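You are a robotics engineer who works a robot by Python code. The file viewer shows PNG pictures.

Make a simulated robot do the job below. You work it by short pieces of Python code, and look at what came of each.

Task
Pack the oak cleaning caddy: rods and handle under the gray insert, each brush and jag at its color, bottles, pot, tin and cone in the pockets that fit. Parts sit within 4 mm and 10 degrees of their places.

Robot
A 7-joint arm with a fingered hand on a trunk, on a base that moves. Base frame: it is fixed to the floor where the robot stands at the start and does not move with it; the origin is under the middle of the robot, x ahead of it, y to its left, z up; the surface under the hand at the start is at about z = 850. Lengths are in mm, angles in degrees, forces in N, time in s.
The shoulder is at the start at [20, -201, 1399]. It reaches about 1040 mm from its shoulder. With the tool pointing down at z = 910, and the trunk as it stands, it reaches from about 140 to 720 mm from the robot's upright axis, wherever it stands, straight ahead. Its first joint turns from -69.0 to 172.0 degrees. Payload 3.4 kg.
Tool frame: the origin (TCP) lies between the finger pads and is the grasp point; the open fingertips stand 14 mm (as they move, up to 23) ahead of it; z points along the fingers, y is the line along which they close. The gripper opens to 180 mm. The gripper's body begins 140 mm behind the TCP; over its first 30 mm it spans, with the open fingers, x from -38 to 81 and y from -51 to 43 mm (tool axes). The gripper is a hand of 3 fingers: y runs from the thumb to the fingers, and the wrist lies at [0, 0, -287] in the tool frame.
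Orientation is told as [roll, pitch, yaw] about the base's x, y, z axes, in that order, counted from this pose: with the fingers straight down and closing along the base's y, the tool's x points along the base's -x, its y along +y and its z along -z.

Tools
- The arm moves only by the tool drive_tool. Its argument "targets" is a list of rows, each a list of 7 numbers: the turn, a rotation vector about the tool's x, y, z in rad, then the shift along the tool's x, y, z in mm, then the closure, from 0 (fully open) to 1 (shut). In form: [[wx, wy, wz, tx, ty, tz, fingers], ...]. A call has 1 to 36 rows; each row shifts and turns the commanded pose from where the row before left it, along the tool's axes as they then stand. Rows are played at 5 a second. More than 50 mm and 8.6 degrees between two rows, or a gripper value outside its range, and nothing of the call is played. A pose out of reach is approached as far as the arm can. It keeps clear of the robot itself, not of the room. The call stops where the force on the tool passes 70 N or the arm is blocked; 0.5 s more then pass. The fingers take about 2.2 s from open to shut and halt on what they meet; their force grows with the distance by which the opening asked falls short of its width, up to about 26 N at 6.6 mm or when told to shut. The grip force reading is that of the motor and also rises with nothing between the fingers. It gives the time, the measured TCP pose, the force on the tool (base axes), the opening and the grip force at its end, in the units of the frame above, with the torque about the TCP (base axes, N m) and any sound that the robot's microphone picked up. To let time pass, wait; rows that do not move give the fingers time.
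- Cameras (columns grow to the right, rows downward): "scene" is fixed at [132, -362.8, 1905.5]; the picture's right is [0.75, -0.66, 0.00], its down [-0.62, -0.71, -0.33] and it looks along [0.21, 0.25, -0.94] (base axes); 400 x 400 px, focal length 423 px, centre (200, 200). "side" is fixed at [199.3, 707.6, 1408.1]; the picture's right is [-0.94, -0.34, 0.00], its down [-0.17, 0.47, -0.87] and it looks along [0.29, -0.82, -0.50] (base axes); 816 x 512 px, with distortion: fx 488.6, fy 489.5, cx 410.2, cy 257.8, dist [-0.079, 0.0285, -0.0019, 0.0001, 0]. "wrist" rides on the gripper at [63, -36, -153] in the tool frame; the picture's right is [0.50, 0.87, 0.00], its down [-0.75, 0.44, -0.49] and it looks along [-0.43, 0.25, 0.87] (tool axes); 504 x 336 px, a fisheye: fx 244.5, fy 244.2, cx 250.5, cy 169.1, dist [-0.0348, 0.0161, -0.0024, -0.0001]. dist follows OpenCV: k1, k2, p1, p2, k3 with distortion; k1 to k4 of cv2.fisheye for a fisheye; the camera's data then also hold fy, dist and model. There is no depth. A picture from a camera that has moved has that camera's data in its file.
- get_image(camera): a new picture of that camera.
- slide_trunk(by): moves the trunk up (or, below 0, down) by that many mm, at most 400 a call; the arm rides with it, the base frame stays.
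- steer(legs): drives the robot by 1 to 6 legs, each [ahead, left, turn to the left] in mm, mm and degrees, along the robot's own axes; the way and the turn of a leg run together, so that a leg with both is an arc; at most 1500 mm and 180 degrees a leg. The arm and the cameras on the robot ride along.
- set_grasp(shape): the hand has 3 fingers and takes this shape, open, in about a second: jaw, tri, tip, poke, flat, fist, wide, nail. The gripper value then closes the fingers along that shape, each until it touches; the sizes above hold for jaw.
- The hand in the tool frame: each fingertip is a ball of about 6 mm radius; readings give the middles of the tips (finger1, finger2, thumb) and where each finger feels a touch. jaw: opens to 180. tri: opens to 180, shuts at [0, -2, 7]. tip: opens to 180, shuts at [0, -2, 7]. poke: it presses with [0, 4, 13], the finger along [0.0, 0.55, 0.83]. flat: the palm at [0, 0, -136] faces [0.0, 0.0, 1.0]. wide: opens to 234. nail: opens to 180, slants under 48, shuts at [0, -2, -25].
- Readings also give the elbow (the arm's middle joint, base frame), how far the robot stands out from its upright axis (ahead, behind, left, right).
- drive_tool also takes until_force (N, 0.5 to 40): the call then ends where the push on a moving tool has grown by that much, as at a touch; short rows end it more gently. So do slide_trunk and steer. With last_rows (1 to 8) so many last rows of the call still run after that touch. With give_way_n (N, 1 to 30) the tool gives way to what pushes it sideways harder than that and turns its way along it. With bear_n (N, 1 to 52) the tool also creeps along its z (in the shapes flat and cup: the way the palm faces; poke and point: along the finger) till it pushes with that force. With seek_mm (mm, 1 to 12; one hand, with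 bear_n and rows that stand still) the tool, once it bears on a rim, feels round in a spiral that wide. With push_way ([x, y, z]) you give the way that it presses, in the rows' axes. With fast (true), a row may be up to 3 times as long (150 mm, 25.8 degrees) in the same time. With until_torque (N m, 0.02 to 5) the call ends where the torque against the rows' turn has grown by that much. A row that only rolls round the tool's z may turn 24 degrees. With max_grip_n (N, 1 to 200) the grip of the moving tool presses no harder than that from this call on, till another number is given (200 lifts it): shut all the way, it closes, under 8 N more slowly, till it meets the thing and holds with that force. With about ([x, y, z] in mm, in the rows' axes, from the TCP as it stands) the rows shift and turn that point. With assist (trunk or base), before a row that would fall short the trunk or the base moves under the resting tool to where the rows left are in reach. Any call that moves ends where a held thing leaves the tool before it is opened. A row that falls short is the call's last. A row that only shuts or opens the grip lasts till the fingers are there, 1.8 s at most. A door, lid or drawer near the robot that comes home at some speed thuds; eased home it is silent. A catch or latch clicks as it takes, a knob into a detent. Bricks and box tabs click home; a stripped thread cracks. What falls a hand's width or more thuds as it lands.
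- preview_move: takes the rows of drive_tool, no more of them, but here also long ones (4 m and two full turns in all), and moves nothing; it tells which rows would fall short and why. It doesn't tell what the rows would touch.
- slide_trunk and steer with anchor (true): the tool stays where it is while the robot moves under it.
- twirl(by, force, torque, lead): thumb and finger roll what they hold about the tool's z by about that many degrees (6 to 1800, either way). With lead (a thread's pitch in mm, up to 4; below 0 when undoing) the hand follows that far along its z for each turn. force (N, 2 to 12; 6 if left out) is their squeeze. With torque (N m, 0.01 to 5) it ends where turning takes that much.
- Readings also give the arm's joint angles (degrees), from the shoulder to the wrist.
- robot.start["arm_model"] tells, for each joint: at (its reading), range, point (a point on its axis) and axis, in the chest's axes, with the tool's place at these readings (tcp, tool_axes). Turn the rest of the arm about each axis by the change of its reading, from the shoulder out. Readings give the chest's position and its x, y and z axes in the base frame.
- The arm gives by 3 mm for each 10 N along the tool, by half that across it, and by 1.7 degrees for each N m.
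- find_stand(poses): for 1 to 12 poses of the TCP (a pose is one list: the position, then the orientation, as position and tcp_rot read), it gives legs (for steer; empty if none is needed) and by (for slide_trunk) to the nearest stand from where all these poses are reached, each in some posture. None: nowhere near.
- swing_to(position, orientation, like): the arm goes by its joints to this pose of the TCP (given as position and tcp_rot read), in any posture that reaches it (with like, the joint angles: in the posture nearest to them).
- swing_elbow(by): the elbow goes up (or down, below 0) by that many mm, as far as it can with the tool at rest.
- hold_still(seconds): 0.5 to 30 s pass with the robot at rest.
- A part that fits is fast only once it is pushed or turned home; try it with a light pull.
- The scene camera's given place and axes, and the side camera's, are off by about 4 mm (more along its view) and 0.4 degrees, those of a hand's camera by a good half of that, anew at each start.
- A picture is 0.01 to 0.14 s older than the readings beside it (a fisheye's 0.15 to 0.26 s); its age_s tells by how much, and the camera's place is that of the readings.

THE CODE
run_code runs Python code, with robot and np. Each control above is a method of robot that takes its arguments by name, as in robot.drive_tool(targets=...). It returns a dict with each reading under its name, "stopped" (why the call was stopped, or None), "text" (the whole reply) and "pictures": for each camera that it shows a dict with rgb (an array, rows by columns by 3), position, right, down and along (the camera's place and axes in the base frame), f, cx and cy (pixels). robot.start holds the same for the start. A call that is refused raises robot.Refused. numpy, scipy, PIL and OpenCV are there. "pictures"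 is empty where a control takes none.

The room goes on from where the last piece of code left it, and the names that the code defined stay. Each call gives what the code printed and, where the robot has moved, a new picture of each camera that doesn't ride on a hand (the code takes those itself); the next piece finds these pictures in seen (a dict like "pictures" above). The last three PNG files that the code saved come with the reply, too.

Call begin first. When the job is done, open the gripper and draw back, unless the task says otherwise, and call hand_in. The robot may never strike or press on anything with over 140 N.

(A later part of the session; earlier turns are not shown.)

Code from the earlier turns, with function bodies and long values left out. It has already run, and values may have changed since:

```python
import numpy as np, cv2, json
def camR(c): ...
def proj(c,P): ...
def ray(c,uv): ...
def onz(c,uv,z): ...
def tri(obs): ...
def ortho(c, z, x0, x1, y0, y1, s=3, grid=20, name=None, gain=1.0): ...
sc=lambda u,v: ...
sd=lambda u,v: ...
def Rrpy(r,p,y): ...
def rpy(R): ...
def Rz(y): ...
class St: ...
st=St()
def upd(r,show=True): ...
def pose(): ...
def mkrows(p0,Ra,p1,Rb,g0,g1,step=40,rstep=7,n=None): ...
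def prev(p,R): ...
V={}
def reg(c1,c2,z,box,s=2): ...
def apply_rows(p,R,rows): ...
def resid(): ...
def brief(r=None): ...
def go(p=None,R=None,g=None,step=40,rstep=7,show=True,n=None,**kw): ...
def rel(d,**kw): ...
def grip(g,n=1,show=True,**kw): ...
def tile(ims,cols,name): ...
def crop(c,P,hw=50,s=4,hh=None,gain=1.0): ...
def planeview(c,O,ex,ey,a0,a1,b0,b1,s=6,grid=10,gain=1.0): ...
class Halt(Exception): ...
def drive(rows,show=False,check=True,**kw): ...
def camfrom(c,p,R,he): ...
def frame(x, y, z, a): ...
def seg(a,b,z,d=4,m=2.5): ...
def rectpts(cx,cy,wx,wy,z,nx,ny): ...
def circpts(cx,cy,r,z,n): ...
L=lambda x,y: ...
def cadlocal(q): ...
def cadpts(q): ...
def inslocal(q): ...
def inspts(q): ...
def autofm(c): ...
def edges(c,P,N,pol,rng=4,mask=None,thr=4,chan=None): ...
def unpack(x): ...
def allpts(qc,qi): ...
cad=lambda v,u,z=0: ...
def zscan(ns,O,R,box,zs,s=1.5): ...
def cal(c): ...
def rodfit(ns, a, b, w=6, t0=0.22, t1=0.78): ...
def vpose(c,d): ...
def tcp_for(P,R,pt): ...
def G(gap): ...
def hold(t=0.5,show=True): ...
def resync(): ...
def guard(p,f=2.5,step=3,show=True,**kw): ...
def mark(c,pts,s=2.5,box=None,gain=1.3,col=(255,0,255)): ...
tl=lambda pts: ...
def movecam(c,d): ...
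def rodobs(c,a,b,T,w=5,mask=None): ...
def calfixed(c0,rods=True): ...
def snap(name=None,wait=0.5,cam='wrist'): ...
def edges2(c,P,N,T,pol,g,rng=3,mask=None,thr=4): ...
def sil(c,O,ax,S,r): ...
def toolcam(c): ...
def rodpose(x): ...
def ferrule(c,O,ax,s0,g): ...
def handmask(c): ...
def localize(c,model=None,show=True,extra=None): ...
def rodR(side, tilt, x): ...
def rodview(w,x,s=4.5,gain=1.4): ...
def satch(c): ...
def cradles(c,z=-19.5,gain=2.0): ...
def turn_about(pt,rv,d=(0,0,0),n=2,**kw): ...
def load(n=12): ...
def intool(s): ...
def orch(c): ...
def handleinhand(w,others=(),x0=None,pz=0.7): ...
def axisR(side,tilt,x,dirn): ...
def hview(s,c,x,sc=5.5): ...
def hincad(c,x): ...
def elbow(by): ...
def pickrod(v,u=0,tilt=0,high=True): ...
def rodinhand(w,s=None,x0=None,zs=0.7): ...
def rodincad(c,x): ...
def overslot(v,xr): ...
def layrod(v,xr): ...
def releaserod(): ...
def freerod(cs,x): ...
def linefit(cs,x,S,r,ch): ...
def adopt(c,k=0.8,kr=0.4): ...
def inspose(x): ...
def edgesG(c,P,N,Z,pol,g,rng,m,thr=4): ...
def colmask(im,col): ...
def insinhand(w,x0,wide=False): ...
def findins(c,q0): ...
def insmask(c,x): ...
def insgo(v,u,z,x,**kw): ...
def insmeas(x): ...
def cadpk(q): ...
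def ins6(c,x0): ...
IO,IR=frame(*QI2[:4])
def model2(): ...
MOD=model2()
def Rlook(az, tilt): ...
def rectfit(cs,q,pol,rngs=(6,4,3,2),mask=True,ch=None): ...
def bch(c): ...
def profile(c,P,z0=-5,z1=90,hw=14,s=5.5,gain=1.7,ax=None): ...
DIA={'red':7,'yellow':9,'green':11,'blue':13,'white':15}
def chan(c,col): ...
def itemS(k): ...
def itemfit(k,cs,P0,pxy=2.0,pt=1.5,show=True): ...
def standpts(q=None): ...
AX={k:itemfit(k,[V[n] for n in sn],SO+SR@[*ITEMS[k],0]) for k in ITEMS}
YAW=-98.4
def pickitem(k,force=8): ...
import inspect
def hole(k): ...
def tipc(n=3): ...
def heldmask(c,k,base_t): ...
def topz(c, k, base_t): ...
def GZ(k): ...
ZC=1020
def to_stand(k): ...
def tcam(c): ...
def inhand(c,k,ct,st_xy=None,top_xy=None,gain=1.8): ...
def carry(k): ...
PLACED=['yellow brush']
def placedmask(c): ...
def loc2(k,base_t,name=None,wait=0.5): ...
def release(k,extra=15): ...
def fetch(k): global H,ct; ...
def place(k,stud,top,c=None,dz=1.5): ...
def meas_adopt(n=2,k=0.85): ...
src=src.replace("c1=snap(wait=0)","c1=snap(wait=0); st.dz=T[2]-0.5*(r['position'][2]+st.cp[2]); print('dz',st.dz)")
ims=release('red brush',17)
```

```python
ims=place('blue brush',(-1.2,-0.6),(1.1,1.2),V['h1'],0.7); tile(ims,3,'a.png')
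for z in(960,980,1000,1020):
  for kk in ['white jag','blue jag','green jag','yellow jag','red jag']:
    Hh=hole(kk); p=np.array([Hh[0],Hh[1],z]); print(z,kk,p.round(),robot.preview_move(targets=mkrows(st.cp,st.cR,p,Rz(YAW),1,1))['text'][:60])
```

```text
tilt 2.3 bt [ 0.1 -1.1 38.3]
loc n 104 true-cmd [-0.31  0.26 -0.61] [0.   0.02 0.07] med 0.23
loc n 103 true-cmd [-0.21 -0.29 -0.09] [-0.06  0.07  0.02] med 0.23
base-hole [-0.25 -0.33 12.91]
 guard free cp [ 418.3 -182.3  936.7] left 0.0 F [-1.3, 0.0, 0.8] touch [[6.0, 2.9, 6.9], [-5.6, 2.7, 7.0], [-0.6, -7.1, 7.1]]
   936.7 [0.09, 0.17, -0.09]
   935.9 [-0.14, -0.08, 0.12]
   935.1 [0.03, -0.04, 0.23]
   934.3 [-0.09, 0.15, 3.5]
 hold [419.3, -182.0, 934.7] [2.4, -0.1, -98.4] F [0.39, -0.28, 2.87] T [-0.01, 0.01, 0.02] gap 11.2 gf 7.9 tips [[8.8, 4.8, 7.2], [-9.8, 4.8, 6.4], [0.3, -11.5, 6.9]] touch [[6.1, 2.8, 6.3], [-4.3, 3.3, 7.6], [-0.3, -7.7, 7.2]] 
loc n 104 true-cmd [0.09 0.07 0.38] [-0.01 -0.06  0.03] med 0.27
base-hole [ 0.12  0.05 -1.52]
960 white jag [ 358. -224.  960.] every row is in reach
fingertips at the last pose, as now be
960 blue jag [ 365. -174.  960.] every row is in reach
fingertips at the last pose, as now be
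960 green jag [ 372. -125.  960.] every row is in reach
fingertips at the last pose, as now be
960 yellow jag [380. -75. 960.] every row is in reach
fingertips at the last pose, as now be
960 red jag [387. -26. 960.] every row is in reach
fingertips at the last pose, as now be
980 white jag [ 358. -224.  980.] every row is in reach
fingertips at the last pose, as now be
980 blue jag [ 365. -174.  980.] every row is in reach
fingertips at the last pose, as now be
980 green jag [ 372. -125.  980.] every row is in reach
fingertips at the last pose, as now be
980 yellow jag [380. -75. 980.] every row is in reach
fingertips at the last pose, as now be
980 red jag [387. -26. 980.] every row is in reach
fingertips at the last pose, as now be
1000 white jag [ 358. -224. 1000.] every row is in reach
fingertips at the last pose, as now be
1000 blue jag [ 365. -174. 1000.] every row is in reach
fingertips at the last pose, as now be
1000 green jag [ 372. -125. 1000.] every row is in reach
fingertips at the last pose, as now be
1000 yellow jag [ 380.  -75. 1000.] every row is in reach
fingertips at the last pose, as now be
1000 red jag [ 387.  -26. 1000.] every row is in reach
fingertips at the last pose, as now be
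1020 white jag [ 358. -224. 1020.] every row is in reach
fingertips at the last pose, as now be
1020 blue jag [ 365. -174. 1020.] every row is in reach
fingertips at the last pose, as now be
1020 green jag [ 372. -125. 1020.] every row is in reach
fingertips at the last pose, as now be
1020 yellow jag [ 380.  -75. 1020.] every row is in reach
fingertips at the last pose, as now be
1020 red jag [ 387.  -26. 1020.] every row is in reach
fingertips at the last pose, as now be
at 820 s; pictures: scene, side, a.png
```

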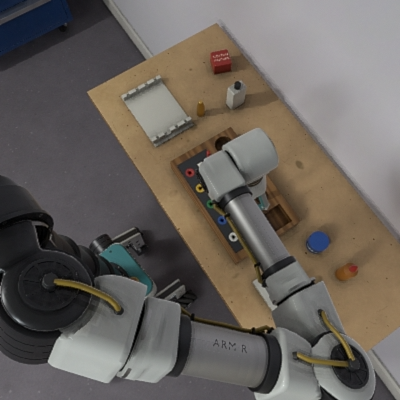

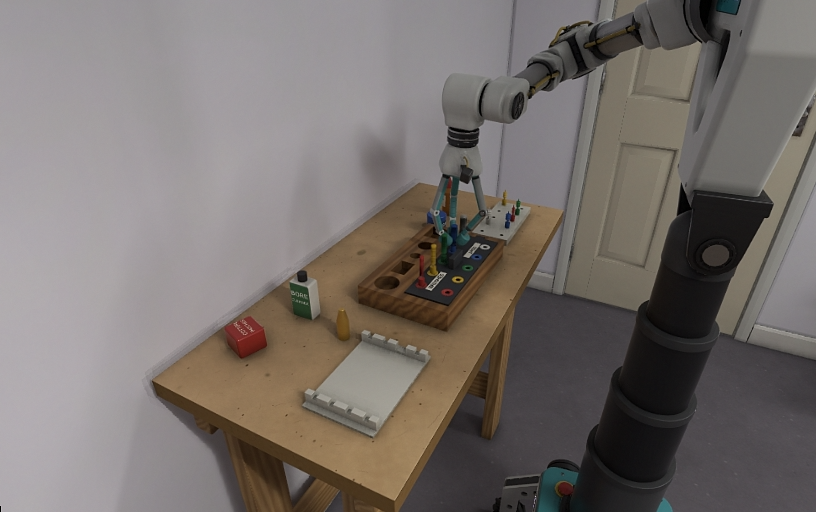

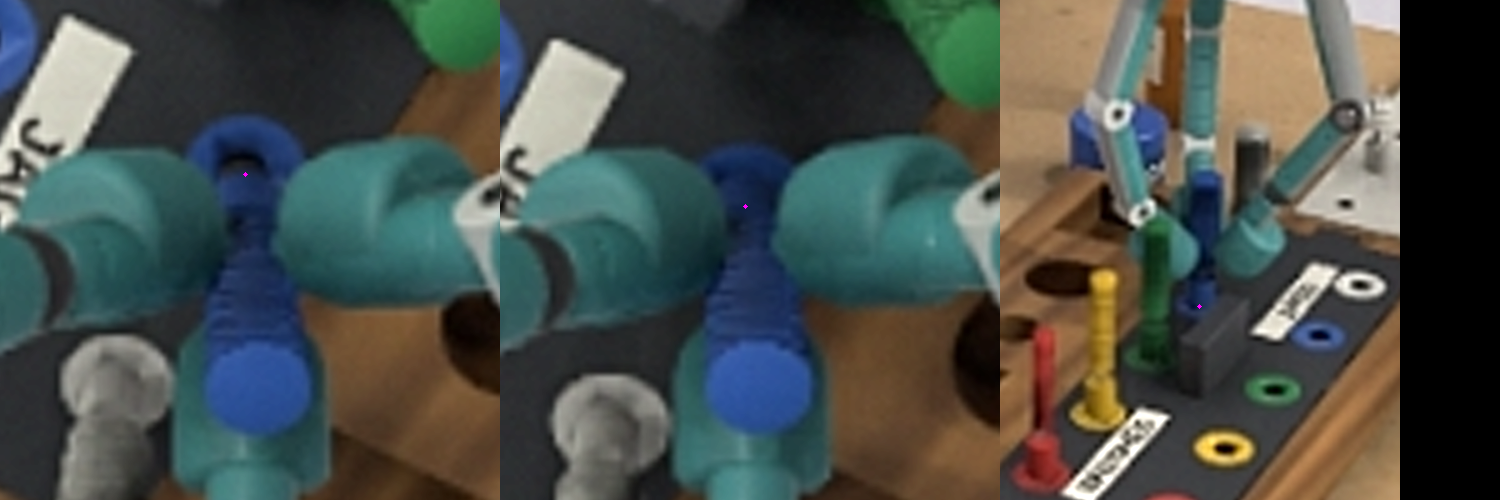

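```python
def carry(k):
    go([st.cp[0],st.cp[1],990],step=15,show=False); go([400,-330,ZC],step=30,show=False)
    H=hole(k); go([max(H[0],385),H[1],ZC],step=30,show=False); go([H[0],H[1],ZC-12],step=30,show=False)
go(st.cp+[0,0,1.5],show=False)
ims=release('blue brush',15); tile(ims,2,'a.png')
fetch('blue jag')
```

```text
hold [419.2, -182.2, 934.8] [2.3, -0.1, -98.4] F [0.05, -0.06, 0.17] T [-0.01, -0.01, 0.0] gap 28.9 gf 0.0 tips [[17.6, 10.0, 7.4], [-17.9, 9.4, 7.2], [-0.3, -19.8, 6.3]] touch None 
 guard free cp [ 418.3 -182.3  980.8] left 0.0 F [0.4, 0.5, -1.0] touch None
loc n 98 true-cmd [ 1.92  0.92 -0.43] [ 0.09 -0.08 -0.2 ] med 0.23
blue jag [ 1.84  0.52  0.01 -0.01 -0.21] [18]
 guard free cp [ 336.2 -398.2  902.3] left 0.0 F [0.4, 0.4, -1.0] touch None
 hold [334.9, -398.6, 902.8] [0.0, 0.3, -98.6] F [0.38, -0.3, -0.3] T [0.0, 0.02, 0.01] gap 10.5 gf 8.1 tips [[10.1, 4.2, 7.2], [-10.1, 4.4, 7.1], [-0.2, -9.6, 6.2]] touch [[5.3, 3.9, 7.4], [-6.5, 4.6, 7.6], [0.3, -4.9, 6.8]] 
dz -0.2630457281878762
 guard free cp [ 336.2 -398.2  924.3] left 0.0 F [-0.4, 0.6, 0.9] touch [[5.9, 4.1, 6.2], [-5.9, 5.2, 6.4], [-0.5, -5.1, 6.2]]
 hold [335.8, -396.8, 923.5] [0.0, 0.3, -98.6] F [-0.22, -0.16, -0.16] T [0.0, -0.02, 0.0] gap 10.4 gf 8.4 tips [[10.1, 4.2, 7.2], [-9.9, 5.6, 6.7], [-0.2, -9.6, 6.2]] touch [[5.3, 3.8, 7.3], [-6.3, 4.0, 6.9], [-0.4, -5.2, 5.8]] 
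 tips [[10.1, 4.2, 7.2], [-9.7, 4.5, 6.9], [0.4, -8.8, 6.4]] centre [0.16 1.5 ] r 10.3
t 852.6 p [363.2, -173.3, 978.6] rot [0.0, 0.1, -98.6] res [-0.3  1.1 -0.8  0.1 -0.  -0.2] F [0.4, 0.8, -0.1] gap 10.5 gf 7.9  {'touch': [[5.8, 4.6, 6.7], [-6.3, 4.6, 7.0], [-0.6, -4.7, 6.3]]}
loc n 102 true-cmd [-1.27  0.28 -0.27] [ 0.05  0.   -0.21] med 0.22
1.3804256882220092 0.6081940360528201
at 853 s; pictures: scene, side, a.png, b.png, c.png
```

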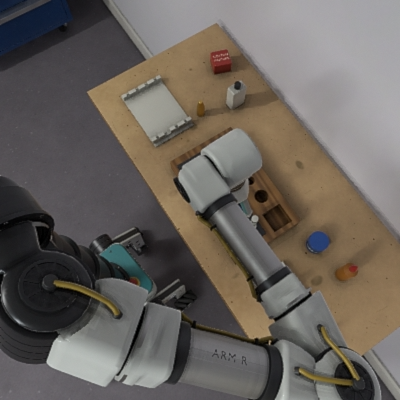

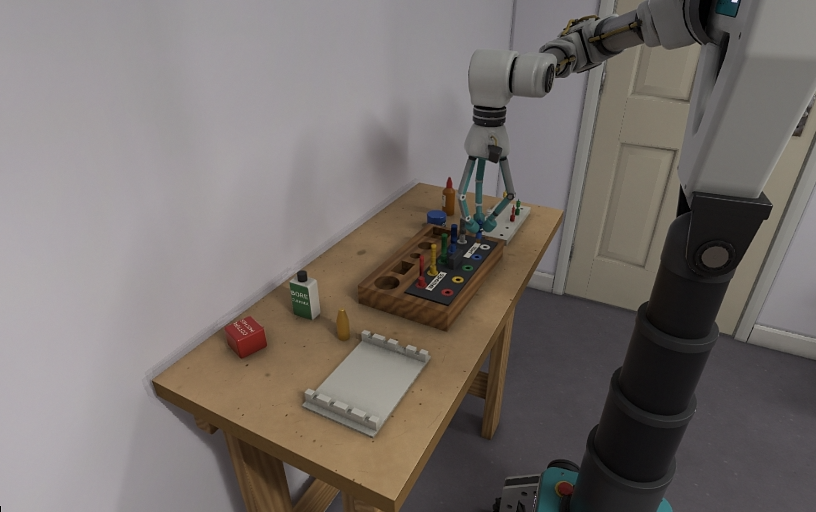

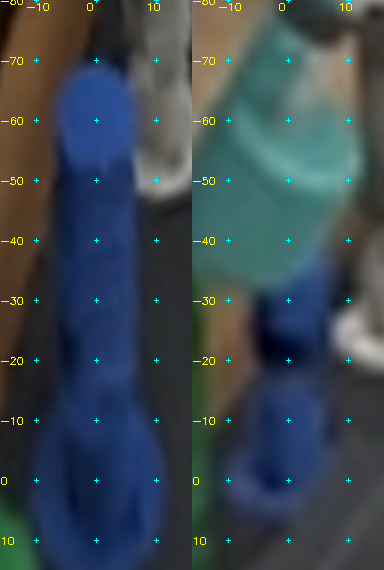

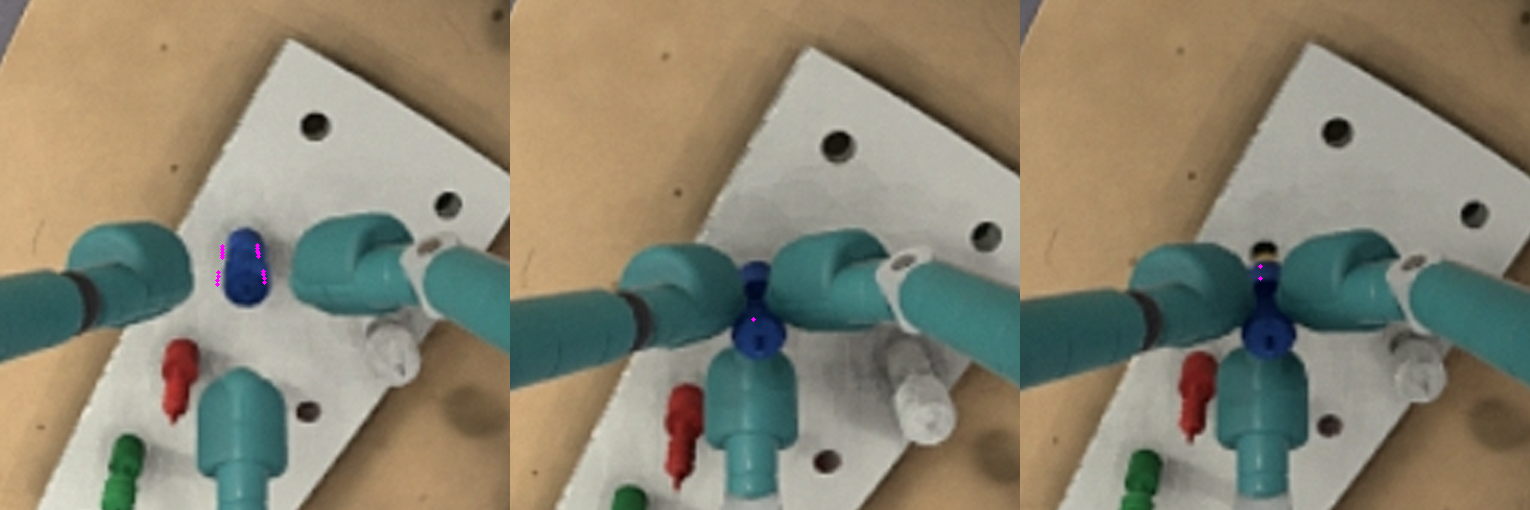

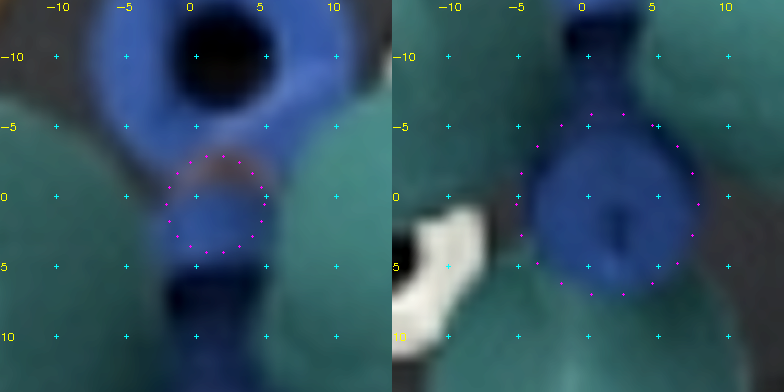

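```python
ims=place('blue jag',(1.8,0.2),(2.0,1.0),V['h1'],0.5); tile(ims,3,'a.png')
```

```text
tilt 1.0 bt [ 0.8  1.7 36. ]
loc n 103 true-cmd [0.89 0.5  0.5 ] [ 0.06 -0.11 -0.24] med 0.19
loc n 98 true-cmd [-0.46 -0.92  0.09] [ 0.06 -0.08 -0.23] med 0.2
base-hole [-0.41 -0.9  13.09]
 guard free cp [ 362.9 -174.5  934.3] left 0.0 F [-0.2, -0.1, 0.0] touch [[5.6, 4.0, 7.5], [-6.3, 3.9, 7.0], [0.0, -4.5, 6.9]]
   934.3 [0.45, -0.22, 0.14]
   933.5 [0.18, 0.05, -0.11]
   932.7 [0.57, -0.09, 0.93]
   931.9 [-0.02, 0.09, 2.69]
 hold [362.1, -175.5, 934.4] [0.8, -0.5, -98.7] F [0.21, -0.03, 2.64] T [-0.01, 0.0, 0.0] gap 10.2 gf 8.1 tips [[10.1, 4.2, 7.2], [-10.4, 4.5, 6.7], [0.4, -8.8, 6.4]] touch [[5.7, 4.7, 7.1], [-5.5, 4.0, 7.2], [-0.8, -4.9, 7.7]] 
loc n 103 true-cmd [-0.87  0.02  1.38] [ 0.06 -0.08 -0.15] med 0.22
base-hole [-0.8   0.06 -0.52]
at 861 s; pictures: scene, side, a.png
```

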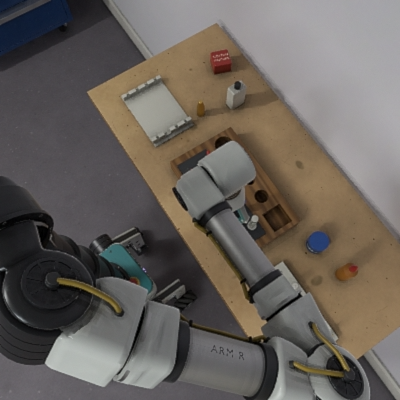

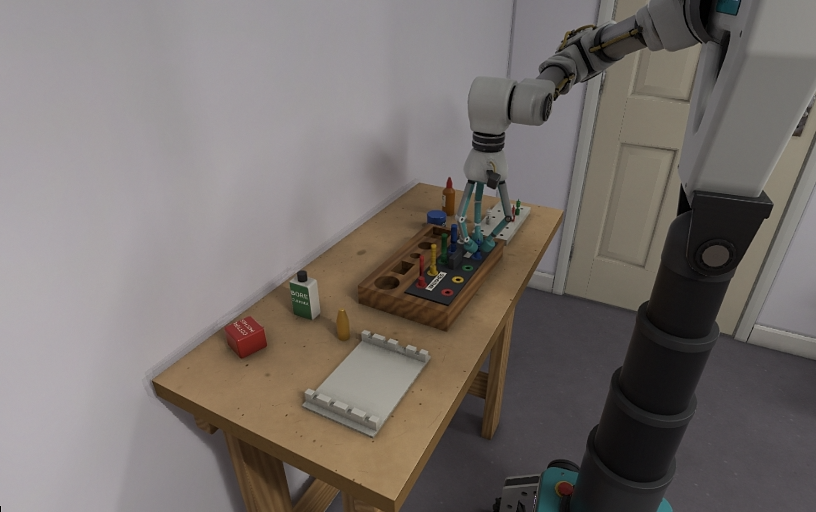

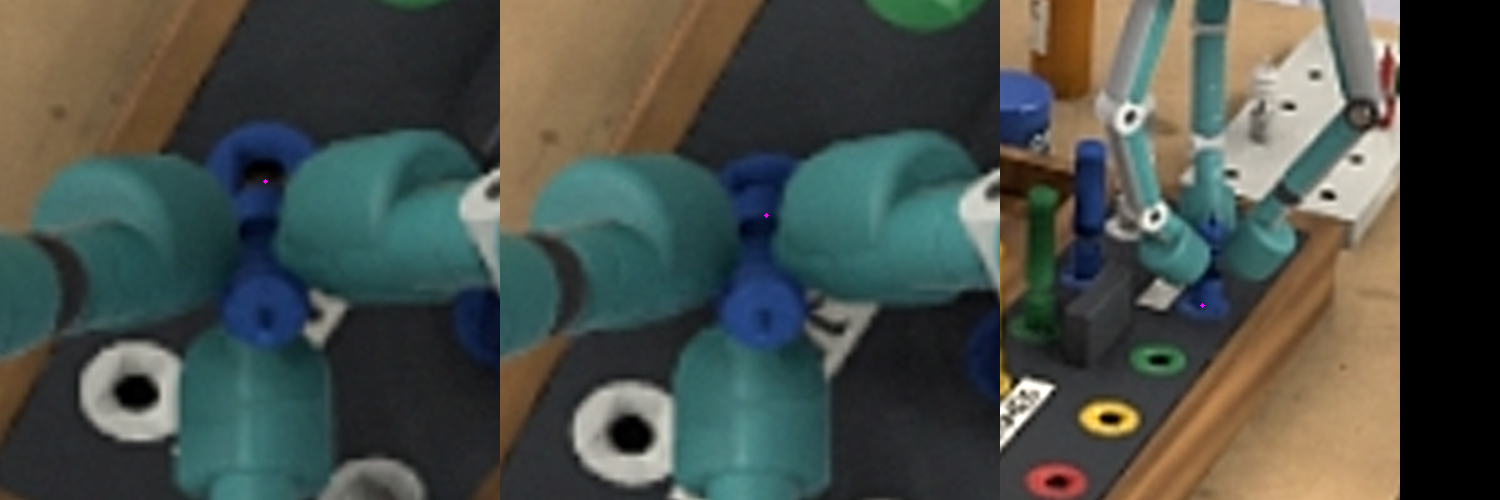

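```python
def release(k,extra=13):
    col=k.split()[0]; H=hole(k)
    grip(G(DIA[col]+extra),2,show=False); r=hold()
    if r.get('touch'): print('still touching')
    s=guard(st.cp+[0,0,45],2.5,5)
    if s: raise Halt('release stop')
    if k not in PLACED: PLACED.append(k)
    go([st.cp[0],st.cp[1],1000],Rz(YAW),show=False)
    go([max(H[0],385)+10,H[1]+125,1000],show=False)
    c=snap('rl'); localize(c,MOD,extra=placedmask(c)); adopt(c,0.9); sd=snap(None,0,'side')
    return [profile(c,H,-15,65,16,6,1.6),profile(sd,H,-15,65,16,6,1.6)]
def to_stand(k):
    go([max(st.cp[0],390),st.cp[1],ZC],show=False); go([400,-300,ZC],show=False)
    O,ax=AX[k]; go([max(O[0],380),min(O[1],-360),990],show=False)
go(st.cp+[0,0,1.5],show=False)
ims=release('blue jag',13); tile(ims,2,'a.png')
fetch('green jag')
```

```text
hold [362.4, -175.1, 935.1] [0.9, -0.6, -98.7] F [0.07, 0.16, 0.02] T [0.0, -0.02, 0.02] gap 26.9 gf 0.0 tips [[17.2, 9.0, 7.2], [-16.8, 8.8, 7.0], [0.8, -18.8, 7.0]] touch None 
 guard free cp [ 362.9 -174.5  978.4] left 0.0 F [0.1, -0.6, -0.2] touch None
loc n 73 true-cmd [1.51 0.21 0.49] [ 0.07 -0.1   0.09] med 0.16
green jag [-0.96 -0.52 -0.02 -0.02 -0.19] [18]
 guard free cp [ 325.8 -486.1  902.3] left 0.0 F [0.4, -0.2, 0.1] touch None
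 hold [325.8, -486.6, 903.3] [0.0, 0.1, -98.3] F [0.14, 0.11, 0.39] T [0.02, 0.0, 0.0] gap 9.4 gf 8.9 tips [[7.7, 5.0, 6.9], [-6.8, 3.3, 6.7], [0.9, -10.5, 7.8]] touch [[5.2, 2.1, 7.2], [-4.6, 1.7, 6.5], [0.5, -7.1, 7.3]] 
dz -0.5211924833363355
 guard free cp [ 325.8 -486.1  924.3] left 0.0 F [0.0, -0.4, 0.2] touch [[5.5, 2.4, 7.0], [-3.9, 3.1, 7.1], [1.3, -6.7, 6.6]]
 hold [325.2, -486.9, 925.6] [0.0, 0.1, -98.3] F [0.05, -0.1, -0.51] T [0.0, 0.02, -0.02] gap 9.4 gf 8.3 tips [[8.7, 4.7, 7.2], [-6.8, 3.3, 6.7], [0.9, -10.5, 7.8]] touch [[6.3, 2.0, 7.1], [-4.1, 1.7, 6.7], [1.4, -7.3, 6.3]] 
 tips [[8.1, 4.3, 6.0], [-7.1, 3.0, 6.9], [-0.2, -10.9, 5.9]] centre [ 0.95 -1.66] r 9.31
t 893.2 p [373.4, -127.4, 979.6] rot [0.0, 0.0, -98.3] res [-0.4 -1.3  0.2 -0.   0.   0.1] F [0.8, 0.1, 0.6] gap 10.9 gf 8.2  {'touch': [[6.2, 1.4, 7.4], [-4.2, 0.8, 7.0], [1.6, -8.2, 5.6]]}
loc n 114 true-cmd [-1.93 -1.92 -0.36] [-0.02  0.04  0.08] med 0.22
-0.9714515859658324 -1.6544766577248748
at 894 s; pictures: scene, side, a.png, b.png, c.png
```

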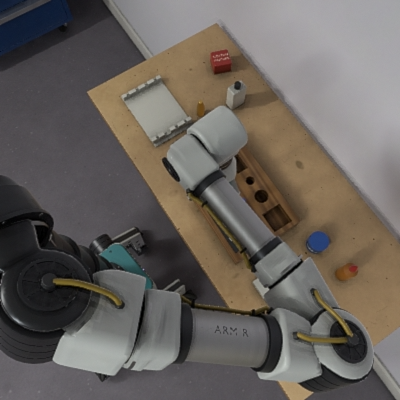

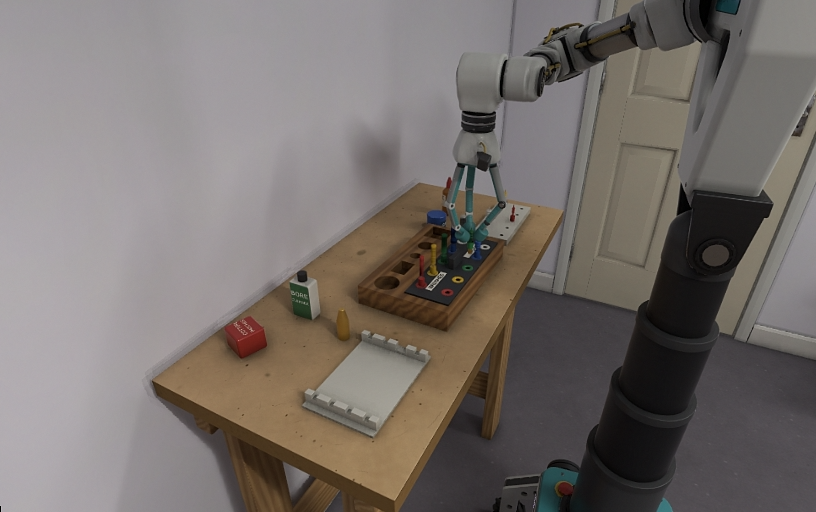

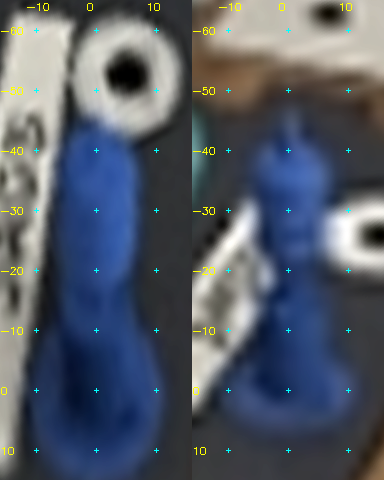

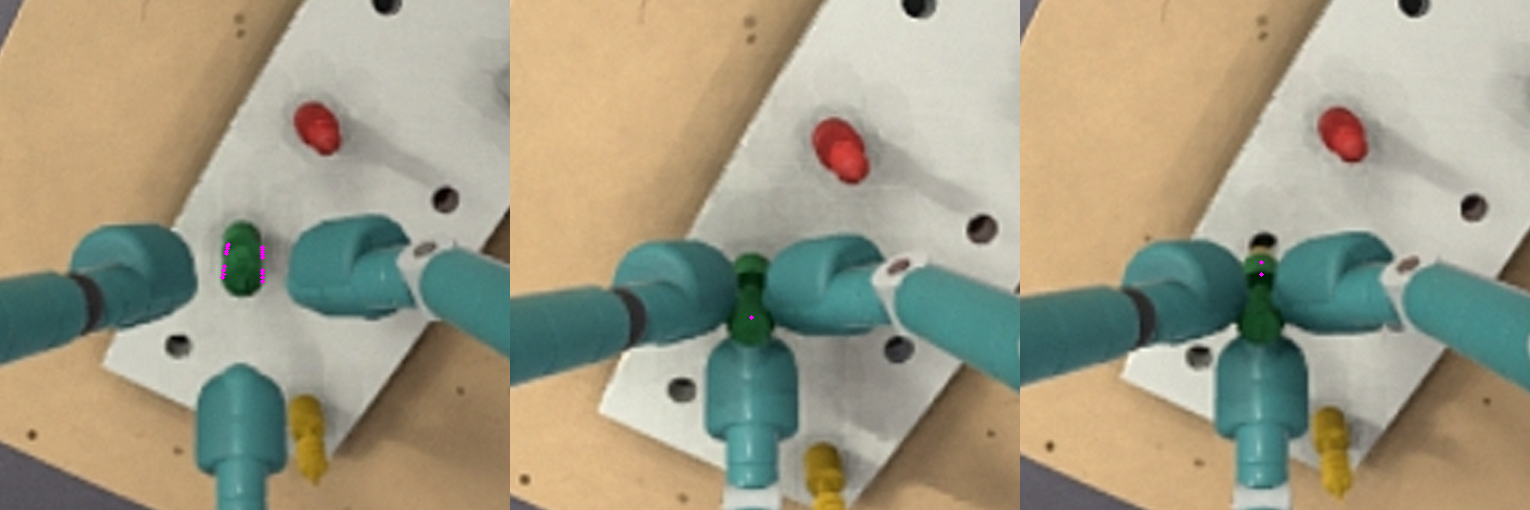

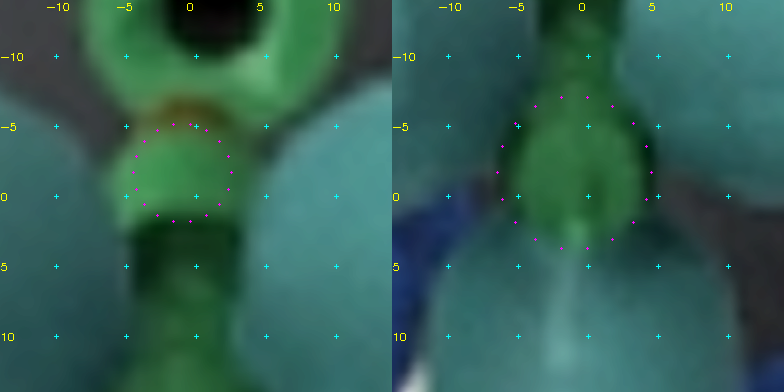

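```python
ims=place('green jag',(-0.9,-3.6),(-0.9,-1.9),V['h1'],0.0); tile(ims,3,'a.png')
```

```text
tilt 2.1 bt [ 2.4 -2.4 36.5]
loc n 103 true-cmd [-0.85  1.04  0.22] [-0.07  0.11  0.12] med 0.22
loc n 110 true-cmd [ 0.49  0.93 -0.04] [-0.08  0.14  0.12] med 0.27
base-hole [ 0.4   0.87 12.96]
 guard free cp [ 373.8 -126.4  935. ] left 0.0 F [-0.5, -1.3, -0.5] touch [[6.0, 2.1, 7.5], [-3.9, 0.5, 6.8], [1.4, -7.1, 6.4]]
   935.0 [-0.33, 0.02, 0.22]
   934.2 [0.05, 0.22, 0.04]
   933.4 [-0.23, 0.11, 0.1]
   932.6 [-0.2, -0.22, 2.44]
 hold [375.6, -126.8, 933.2] [0.9, -1.9, -98.4] F [-0.49, 0.3, 1.93] T [0.01, 0.04, -0.03] gap 11.0 gf 8.0 tips [[9.3, 3.4, 6.6], [-6.4, 3.0, 5.9], [0.3, -10.8, 6.9]] touch [[5.8, 1.3, 6.6], [-4.2, 1.6, 5.4], [1.8, -8.6, 6.8]] 
loc n 108 true-cmd [ 0.56 -0.04  0.7 ] [-0.04  0.09  0.07] med 0.26
base-hole [ 0.46 -0.08 -1.2 ]
at 902 s; pictures: scene, side, a.png
```

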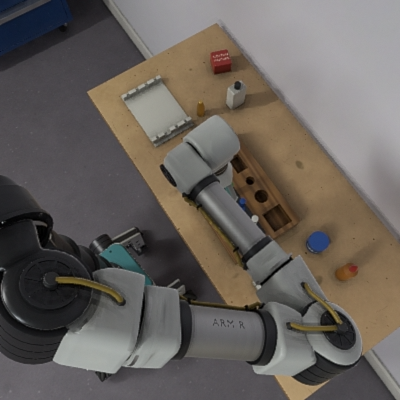

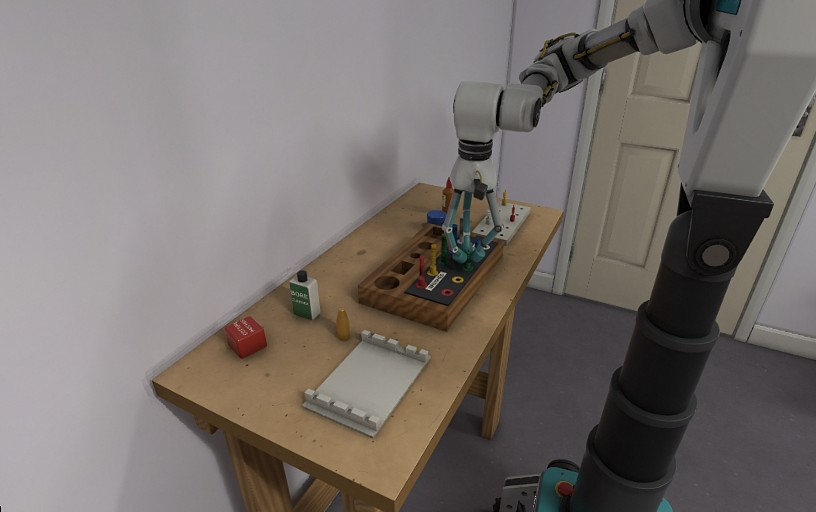

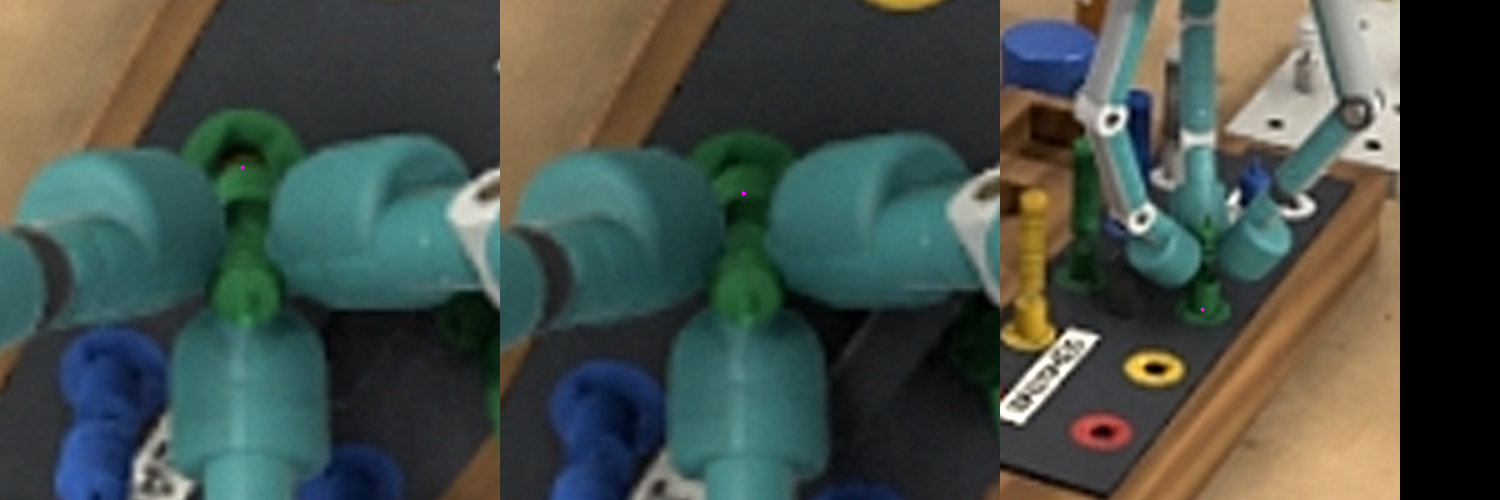

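```python
go(st.cp+[0,0,1.8],show=False)
grip(G(18),2,show=False); hold()
go(st.cp+IR@[-2.2,1.2,0.5],show=False); hold()
ims=release('green jag',12); tile(ims,2,'a.png')
fetch('red jag')
```

```text
hold [374.4, -126.5, 934.4] [0.9, -1.9, -98.4] F [-0.3, -0.24, 0.45] T [-0.02, -0.02, -0.04] gap 17.0 gf 0.0 tips [[13.3, 7.1, 8.7], [-12.7, 6.9, 8.0], [-0.1, -15.9, 6.7]] touch None 
 hold [374.3, -125.9, 935.1] [0.9, -1.9, -98.4] F [0.38, -0.34, 0.08] T [0.01, 0.0, 0.0] gap 17.0 gf 0.1 tips [[13.3, 7.1, 8.7], [-12.7, 6.9, 8.0], [-0.1, -15.9, 6.7]] touch None 
 hold [374.3, -125.9, 935.1] [0.9, -1.9, -98.4] F [0.05, 0.13, -0.1] T [0.03, -0.02, 0.02] gap 22.5 gf 0.0 tips [[16.3, 8.5, 8.7], [-15.0, 8.7, 8.4], [0.2, -17.8, 6.8]] touch None 
 guard free cp [ 371.8 -124.9  979.9] left 0.0 F [0.2, 0.1, 0.1] touch None
loc n 61 true-cmd [-0.22 -1.92  0.74] [-0.21 -0.04  0.05] med 0.2
red jag [-0.04 -0.14  0.02  0.01 -0.08] [18]
 guard free cp [ 330.7 -441.7  902.3] left 0.0 F [-0.1, 0.1, 0.9] touch None
 hold [331.6, -440.1, 904.5] [0.2, -0.2, -98.2] F [-0.13, -0.18, -0.32] T [0.01, 0.01, 0.04] gap 6.4 gf 5.4 tips [[5.9, 3.3, 8.2], [-6.7, 4.5, 6.9], [0.7, -8.4, 6.0]] touch [[2.3, 0.9, 6.5], [-5.0, 1.3, 6.6], [-0.6, -5.3, 5.7]] 
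dz -1.1108449639849596
 guard free cp [ 330.7 -441.7  924.3] left 0.0 F [0.4, -0.7, -0.2] touch [[2.3, 1.1, 7.0], [-4.3, 0.6, 7.9], [-1.0, -4.7, 6.6]]
 hold [330.2, -442.7, 926.1] [0.2, -0.2, -98.2] F [-0.44, 0.05, 0.01] T [-0.01, -0.01, 0.03] gap 6.3 gf 5.4 tips [[5.9, 3.3, 8.2], [-8.2, 4.0, 6.3], [0.2, -8.6, 7.3]] touch [[1.9, 0.5, 6.8], [-4.3, 0.9, 6.7], [-0.6, -4.7, 7.0]] 
 tips [[5.9, 3.3, 8.2], [-6.8, 3.5, 7.7], [-0.4, -8.5, 6.5]] centre [-0.52 -0.86] r 7.64
t 936.5 p [388.6, -23.5, 981.0] rot [-0.2, 0.2, -98.2] res [0.8 1.8 1.6 0.2 0.2 0.2] F [0.0, 0.0, -0.8] gap 5.1 gf 8.1  {'touch': [[2.2, 0.9, 7.3], [-4.4, 0.7, 6.9], [-0.8, -5.0, 7.1]]}
loc n 53 true-cmd [0.15 1.04 1.57] [0.06 0.02 0.07] med 0.2
-0.9992609518391462 0.024466524855243643
at 937 s; pictures: scene, side, a.png, b.png, c.png
```

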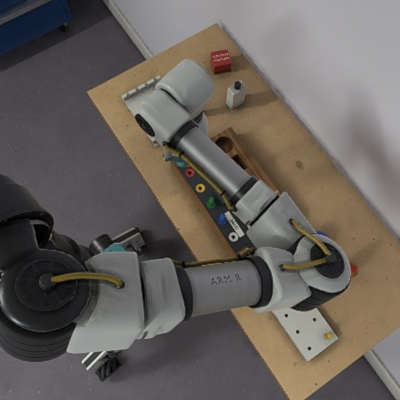

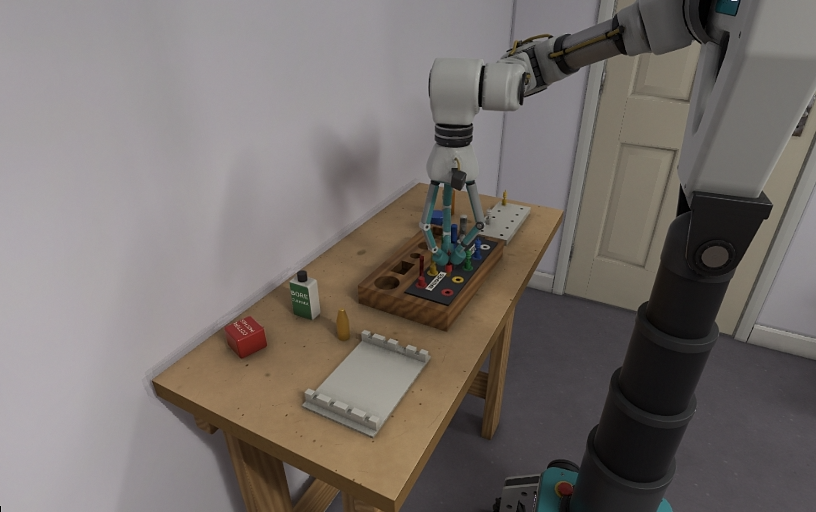

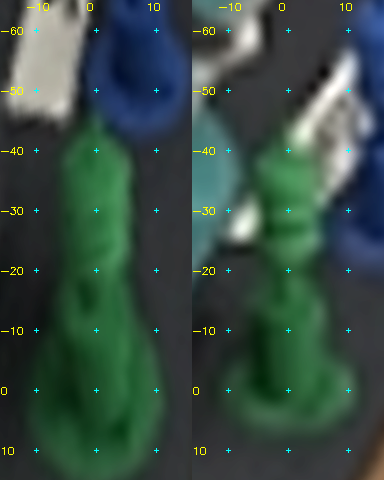

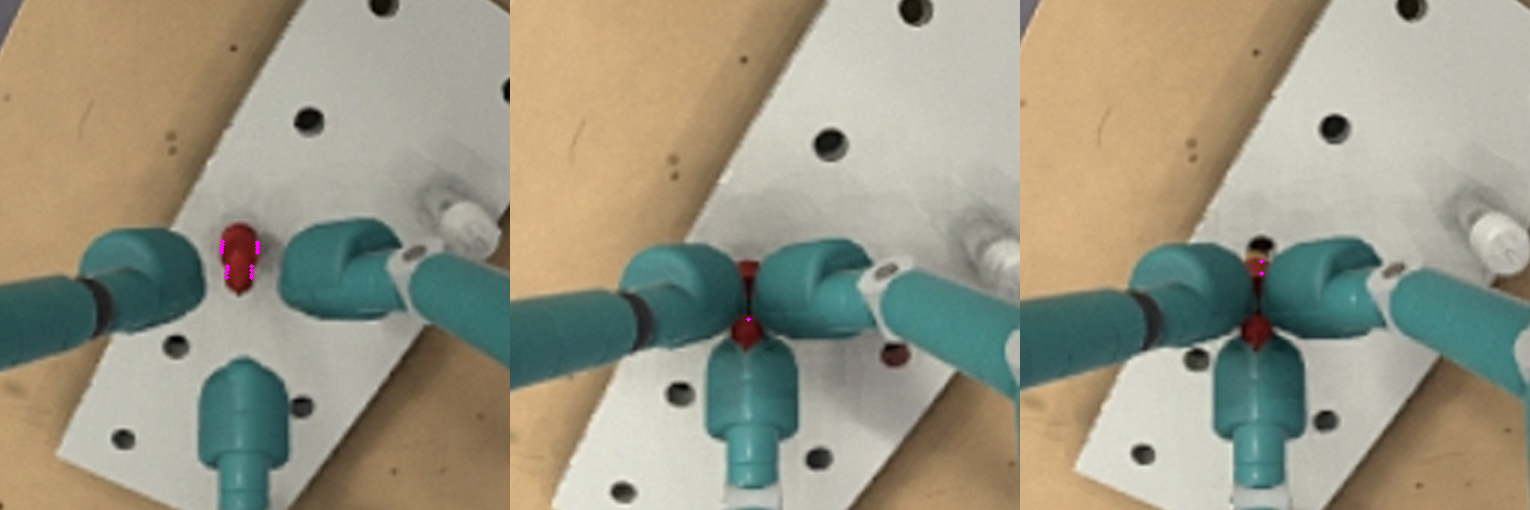

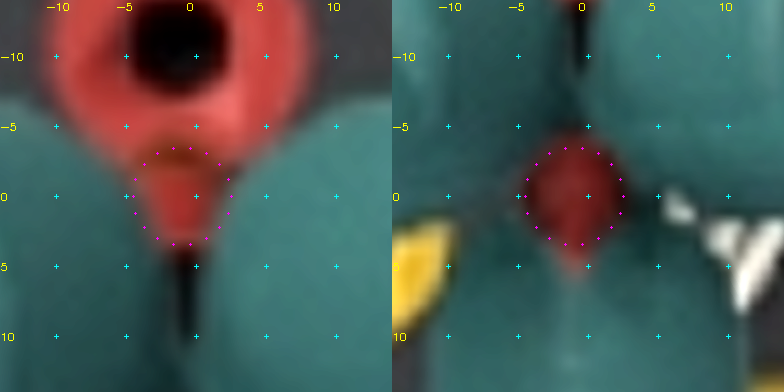

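```python
ims=place('red jag',(-1.0,-1.0),(-1.0,0.0),V['h1'],-0.5); tile(ims,3,'a.png')
```

```text
tilt 1.3 bt [ 0.  -1.2 37. ]
loc n 43 true-cmd [ 0.26 -0.22  0.13] [0.13 0.02 0.01] med 0.16
loc n 42 true-cmd [0.83 0.35 0.38] [ 0.11  0.01 -0.02] med 0.15
base-hole [ 0.82  0.42 13.38]
 guard free cp [387.7 -25.1 935.4] left 0.0 F [-0.5, -0.5, 0.0] touch [[1.7, 1.1, 7.4], [-5.2, 0.9, 6.4], [-0.9, -4.4, 7.4]]
   935.4 [0.28, 0.39, -0.12]
   934.6 [-0.37, 0.05, -0.32]
   933.8 [0.16, -0.23, 0.92]
   933.0 [-0.1, 0.34, 1.07]
   932.2 [-0.1, -0.07, 1.75]
 hold [388.2, -25.4, 933.4] [0.7, -0.9, -98.5] F [0.07, -0.47, 1.92] T [0.03, -0.03, 0.02] gap 6.3 gf 7.9 tips [[5.3, 2.5, 6.9], [-6.8, 3.5, 7.7], [-0.2, -8.7, 6.3]] touch [[3.3, 0.6, 7.1], [-3.8, 1.3, 6.7], [-1.1, -5.2, 6.4]] 
loc n 48 true-cmd [-0.52 -0.83  1.03] [ 0.09 -0.01 -0.02] med 0.21
base-hole [-0.52 -0.74 -1.67]
at 946 s; pictures: scene, side, a.png
```

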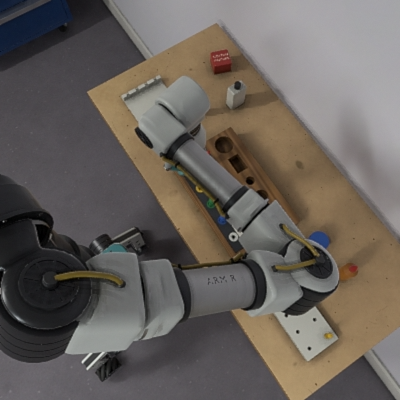

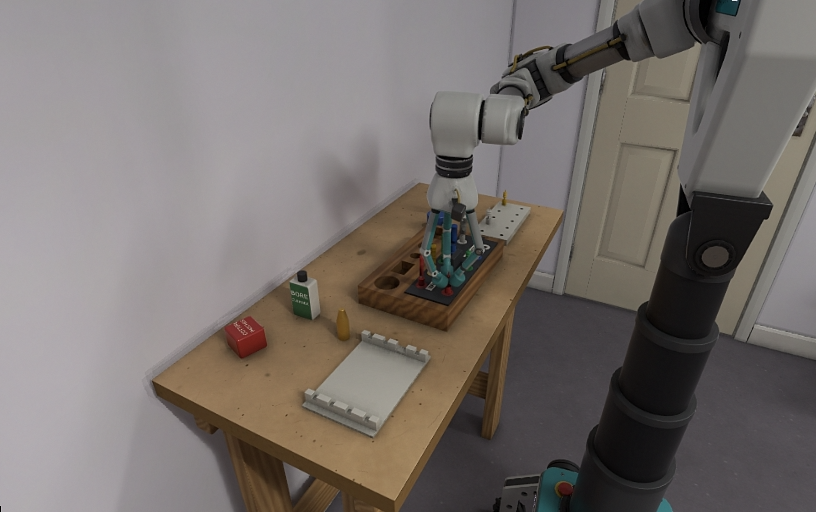

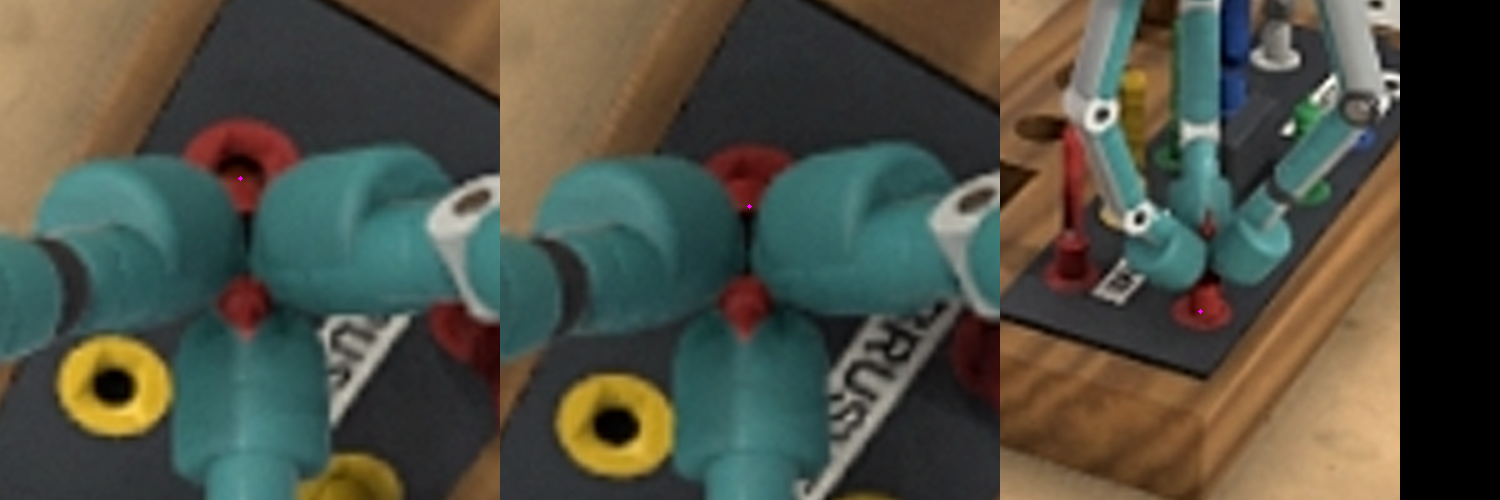

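```python
go(st.cp+[0,0,1.5],show=False)
ims=release('red jag',15); tile(ims,2,'a.png')
fetch('white jag')
```

```text
hold [388.5, -25.7, 933.5] [0.6, -1.0, -98.5] F [-0.22, 0.49, -0.21] T [0.02, 0.0, 0.02] gap 21.3 gf 0.1 tips [[14.8, 9.3, 7.1], [-14.8, 7.7, 8.3], [0.2, -16.8, 7.4]] touch None 
 guard free cp [387.7 -25.1 978.7] left 0.0 F [0.3, -1.3, 0.0] touch None
loc n 53 true-cmd [-0.63 -1.16  0.21] [-0.15 -0.05 -0.01] med 0.21
white jag [ 0.81  0.47 -0.02 -0.01  0.22] [12]
 guard free cp [ 385.4 -405.   902.3] left 0.0 F [0.2, 0.1, 0.0] touch None
 hold [382.7, -404.9, 903.7] [0.1, -0.1, -98.5] F [0.35, -0.32, 0.22] T [0.02, -0.02, 0.01] gap 10.6 gf 8.2 tips [[12.4, 6.4, 6.8], [-8.7, 5.1, 6.4], [0.0, -8.7, 5.6]] touch [[7.5, 5.6, 6.4], [-5.9, 5.2, 6.8], [0.6, -5.0, 6.1]] 
dz -0.7110280115659862
Traceback (most recent call last):
  File "code111", line 3, in <module>
    fetch('white jag')
    ~~~~~^^^^^^^^^^^^^
  File "code99", line 5, in fetch
    to_stand(k); ims=pickitem(k); tile(ims,3,'b.png')
                     ~~~~~~~~^^^
Halt: no grip
at 967 s; pictures: scene, side, a.png
```

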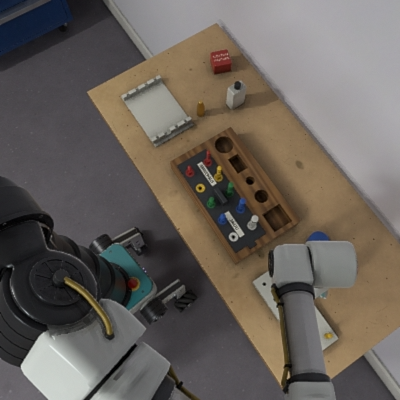

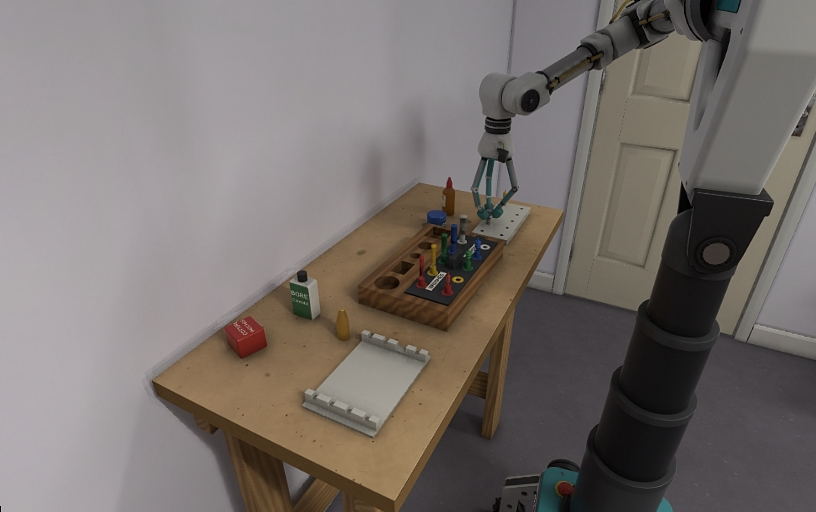

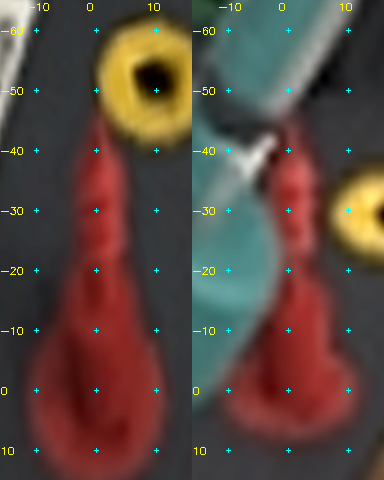

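```python
k='white jag'; c=snap(); ct=tipc()
tile([mark(c,[AX[k][0]],4,(170,60,340,210),1.4)]+inhand(c,k,ct,gain=1.3),3,'a.png')
```

```text
tips [[12.0, 6.5, 6.7], [-8.7, 5.1, 6.4], [0.0, -8.7, 5.6]] centre [1.9  2.14] r 11.01
at 969 s; pictures: scene, side
```

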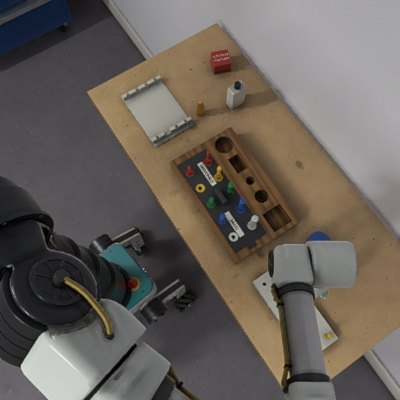

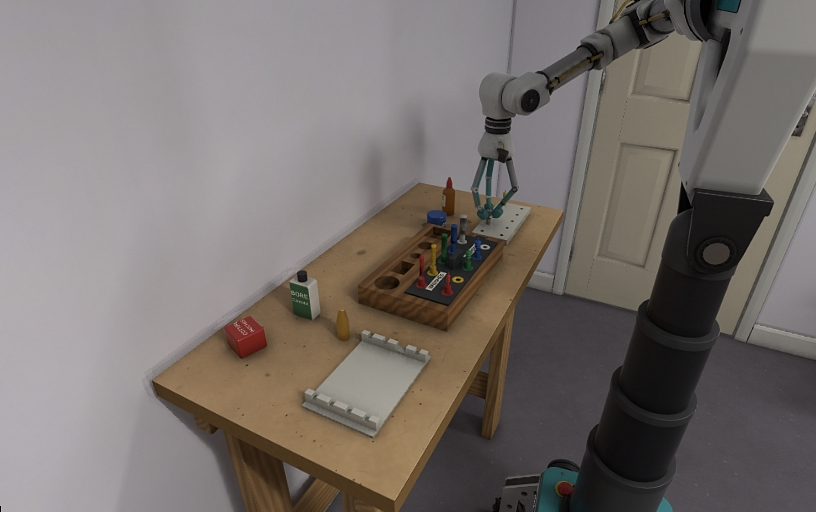

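View /tmp/a.png

```text
The path /tmp/a.png does not exist. Please provide a valid path.
```

```python
s=guard(st.cp+[0,0,22],4.0,2.5); r=hold()
c=snap(); ct=tipc()
tile([mark(c,[AX[k][0]],4,(170,60,340,210),1.4)]+inhand(c,k,ct,gain=1.3),3,'d.png')
```

```text
guard free cp [ 385.4 -405.   924.3] left 0.0 F [0.8, -0.4, -0.5] touch [[8.1, 5.6, 8.1], [-4.0, 5.3, 7.9], [1.1, -5.6, 6.9]]
 hold [383.1, -404.4, 925.8] [0.1, -0.1, -98.5] F [0.21, -0.24, 0.32] T [0.0, 0.0, 0.03] gap 8.9 gf 7.8 tips [[11.8, 6.6, 6.7], [-8.9, 5.7, 8.2], [-0.3, -8.7, 7.4]] touch [[7.9, 5.4, 6.8], [-5.1, 4.8, 8.5], [0.5, -4.6, 6.8]] 
 tips [[11.8, 6.6, 6.7], [-8.9, 5.7, 8.2], [-0.1, -7.6, 5.8]] centre [1.58 3.08] r 10.81
at 974 s; pictures: scene, side
```

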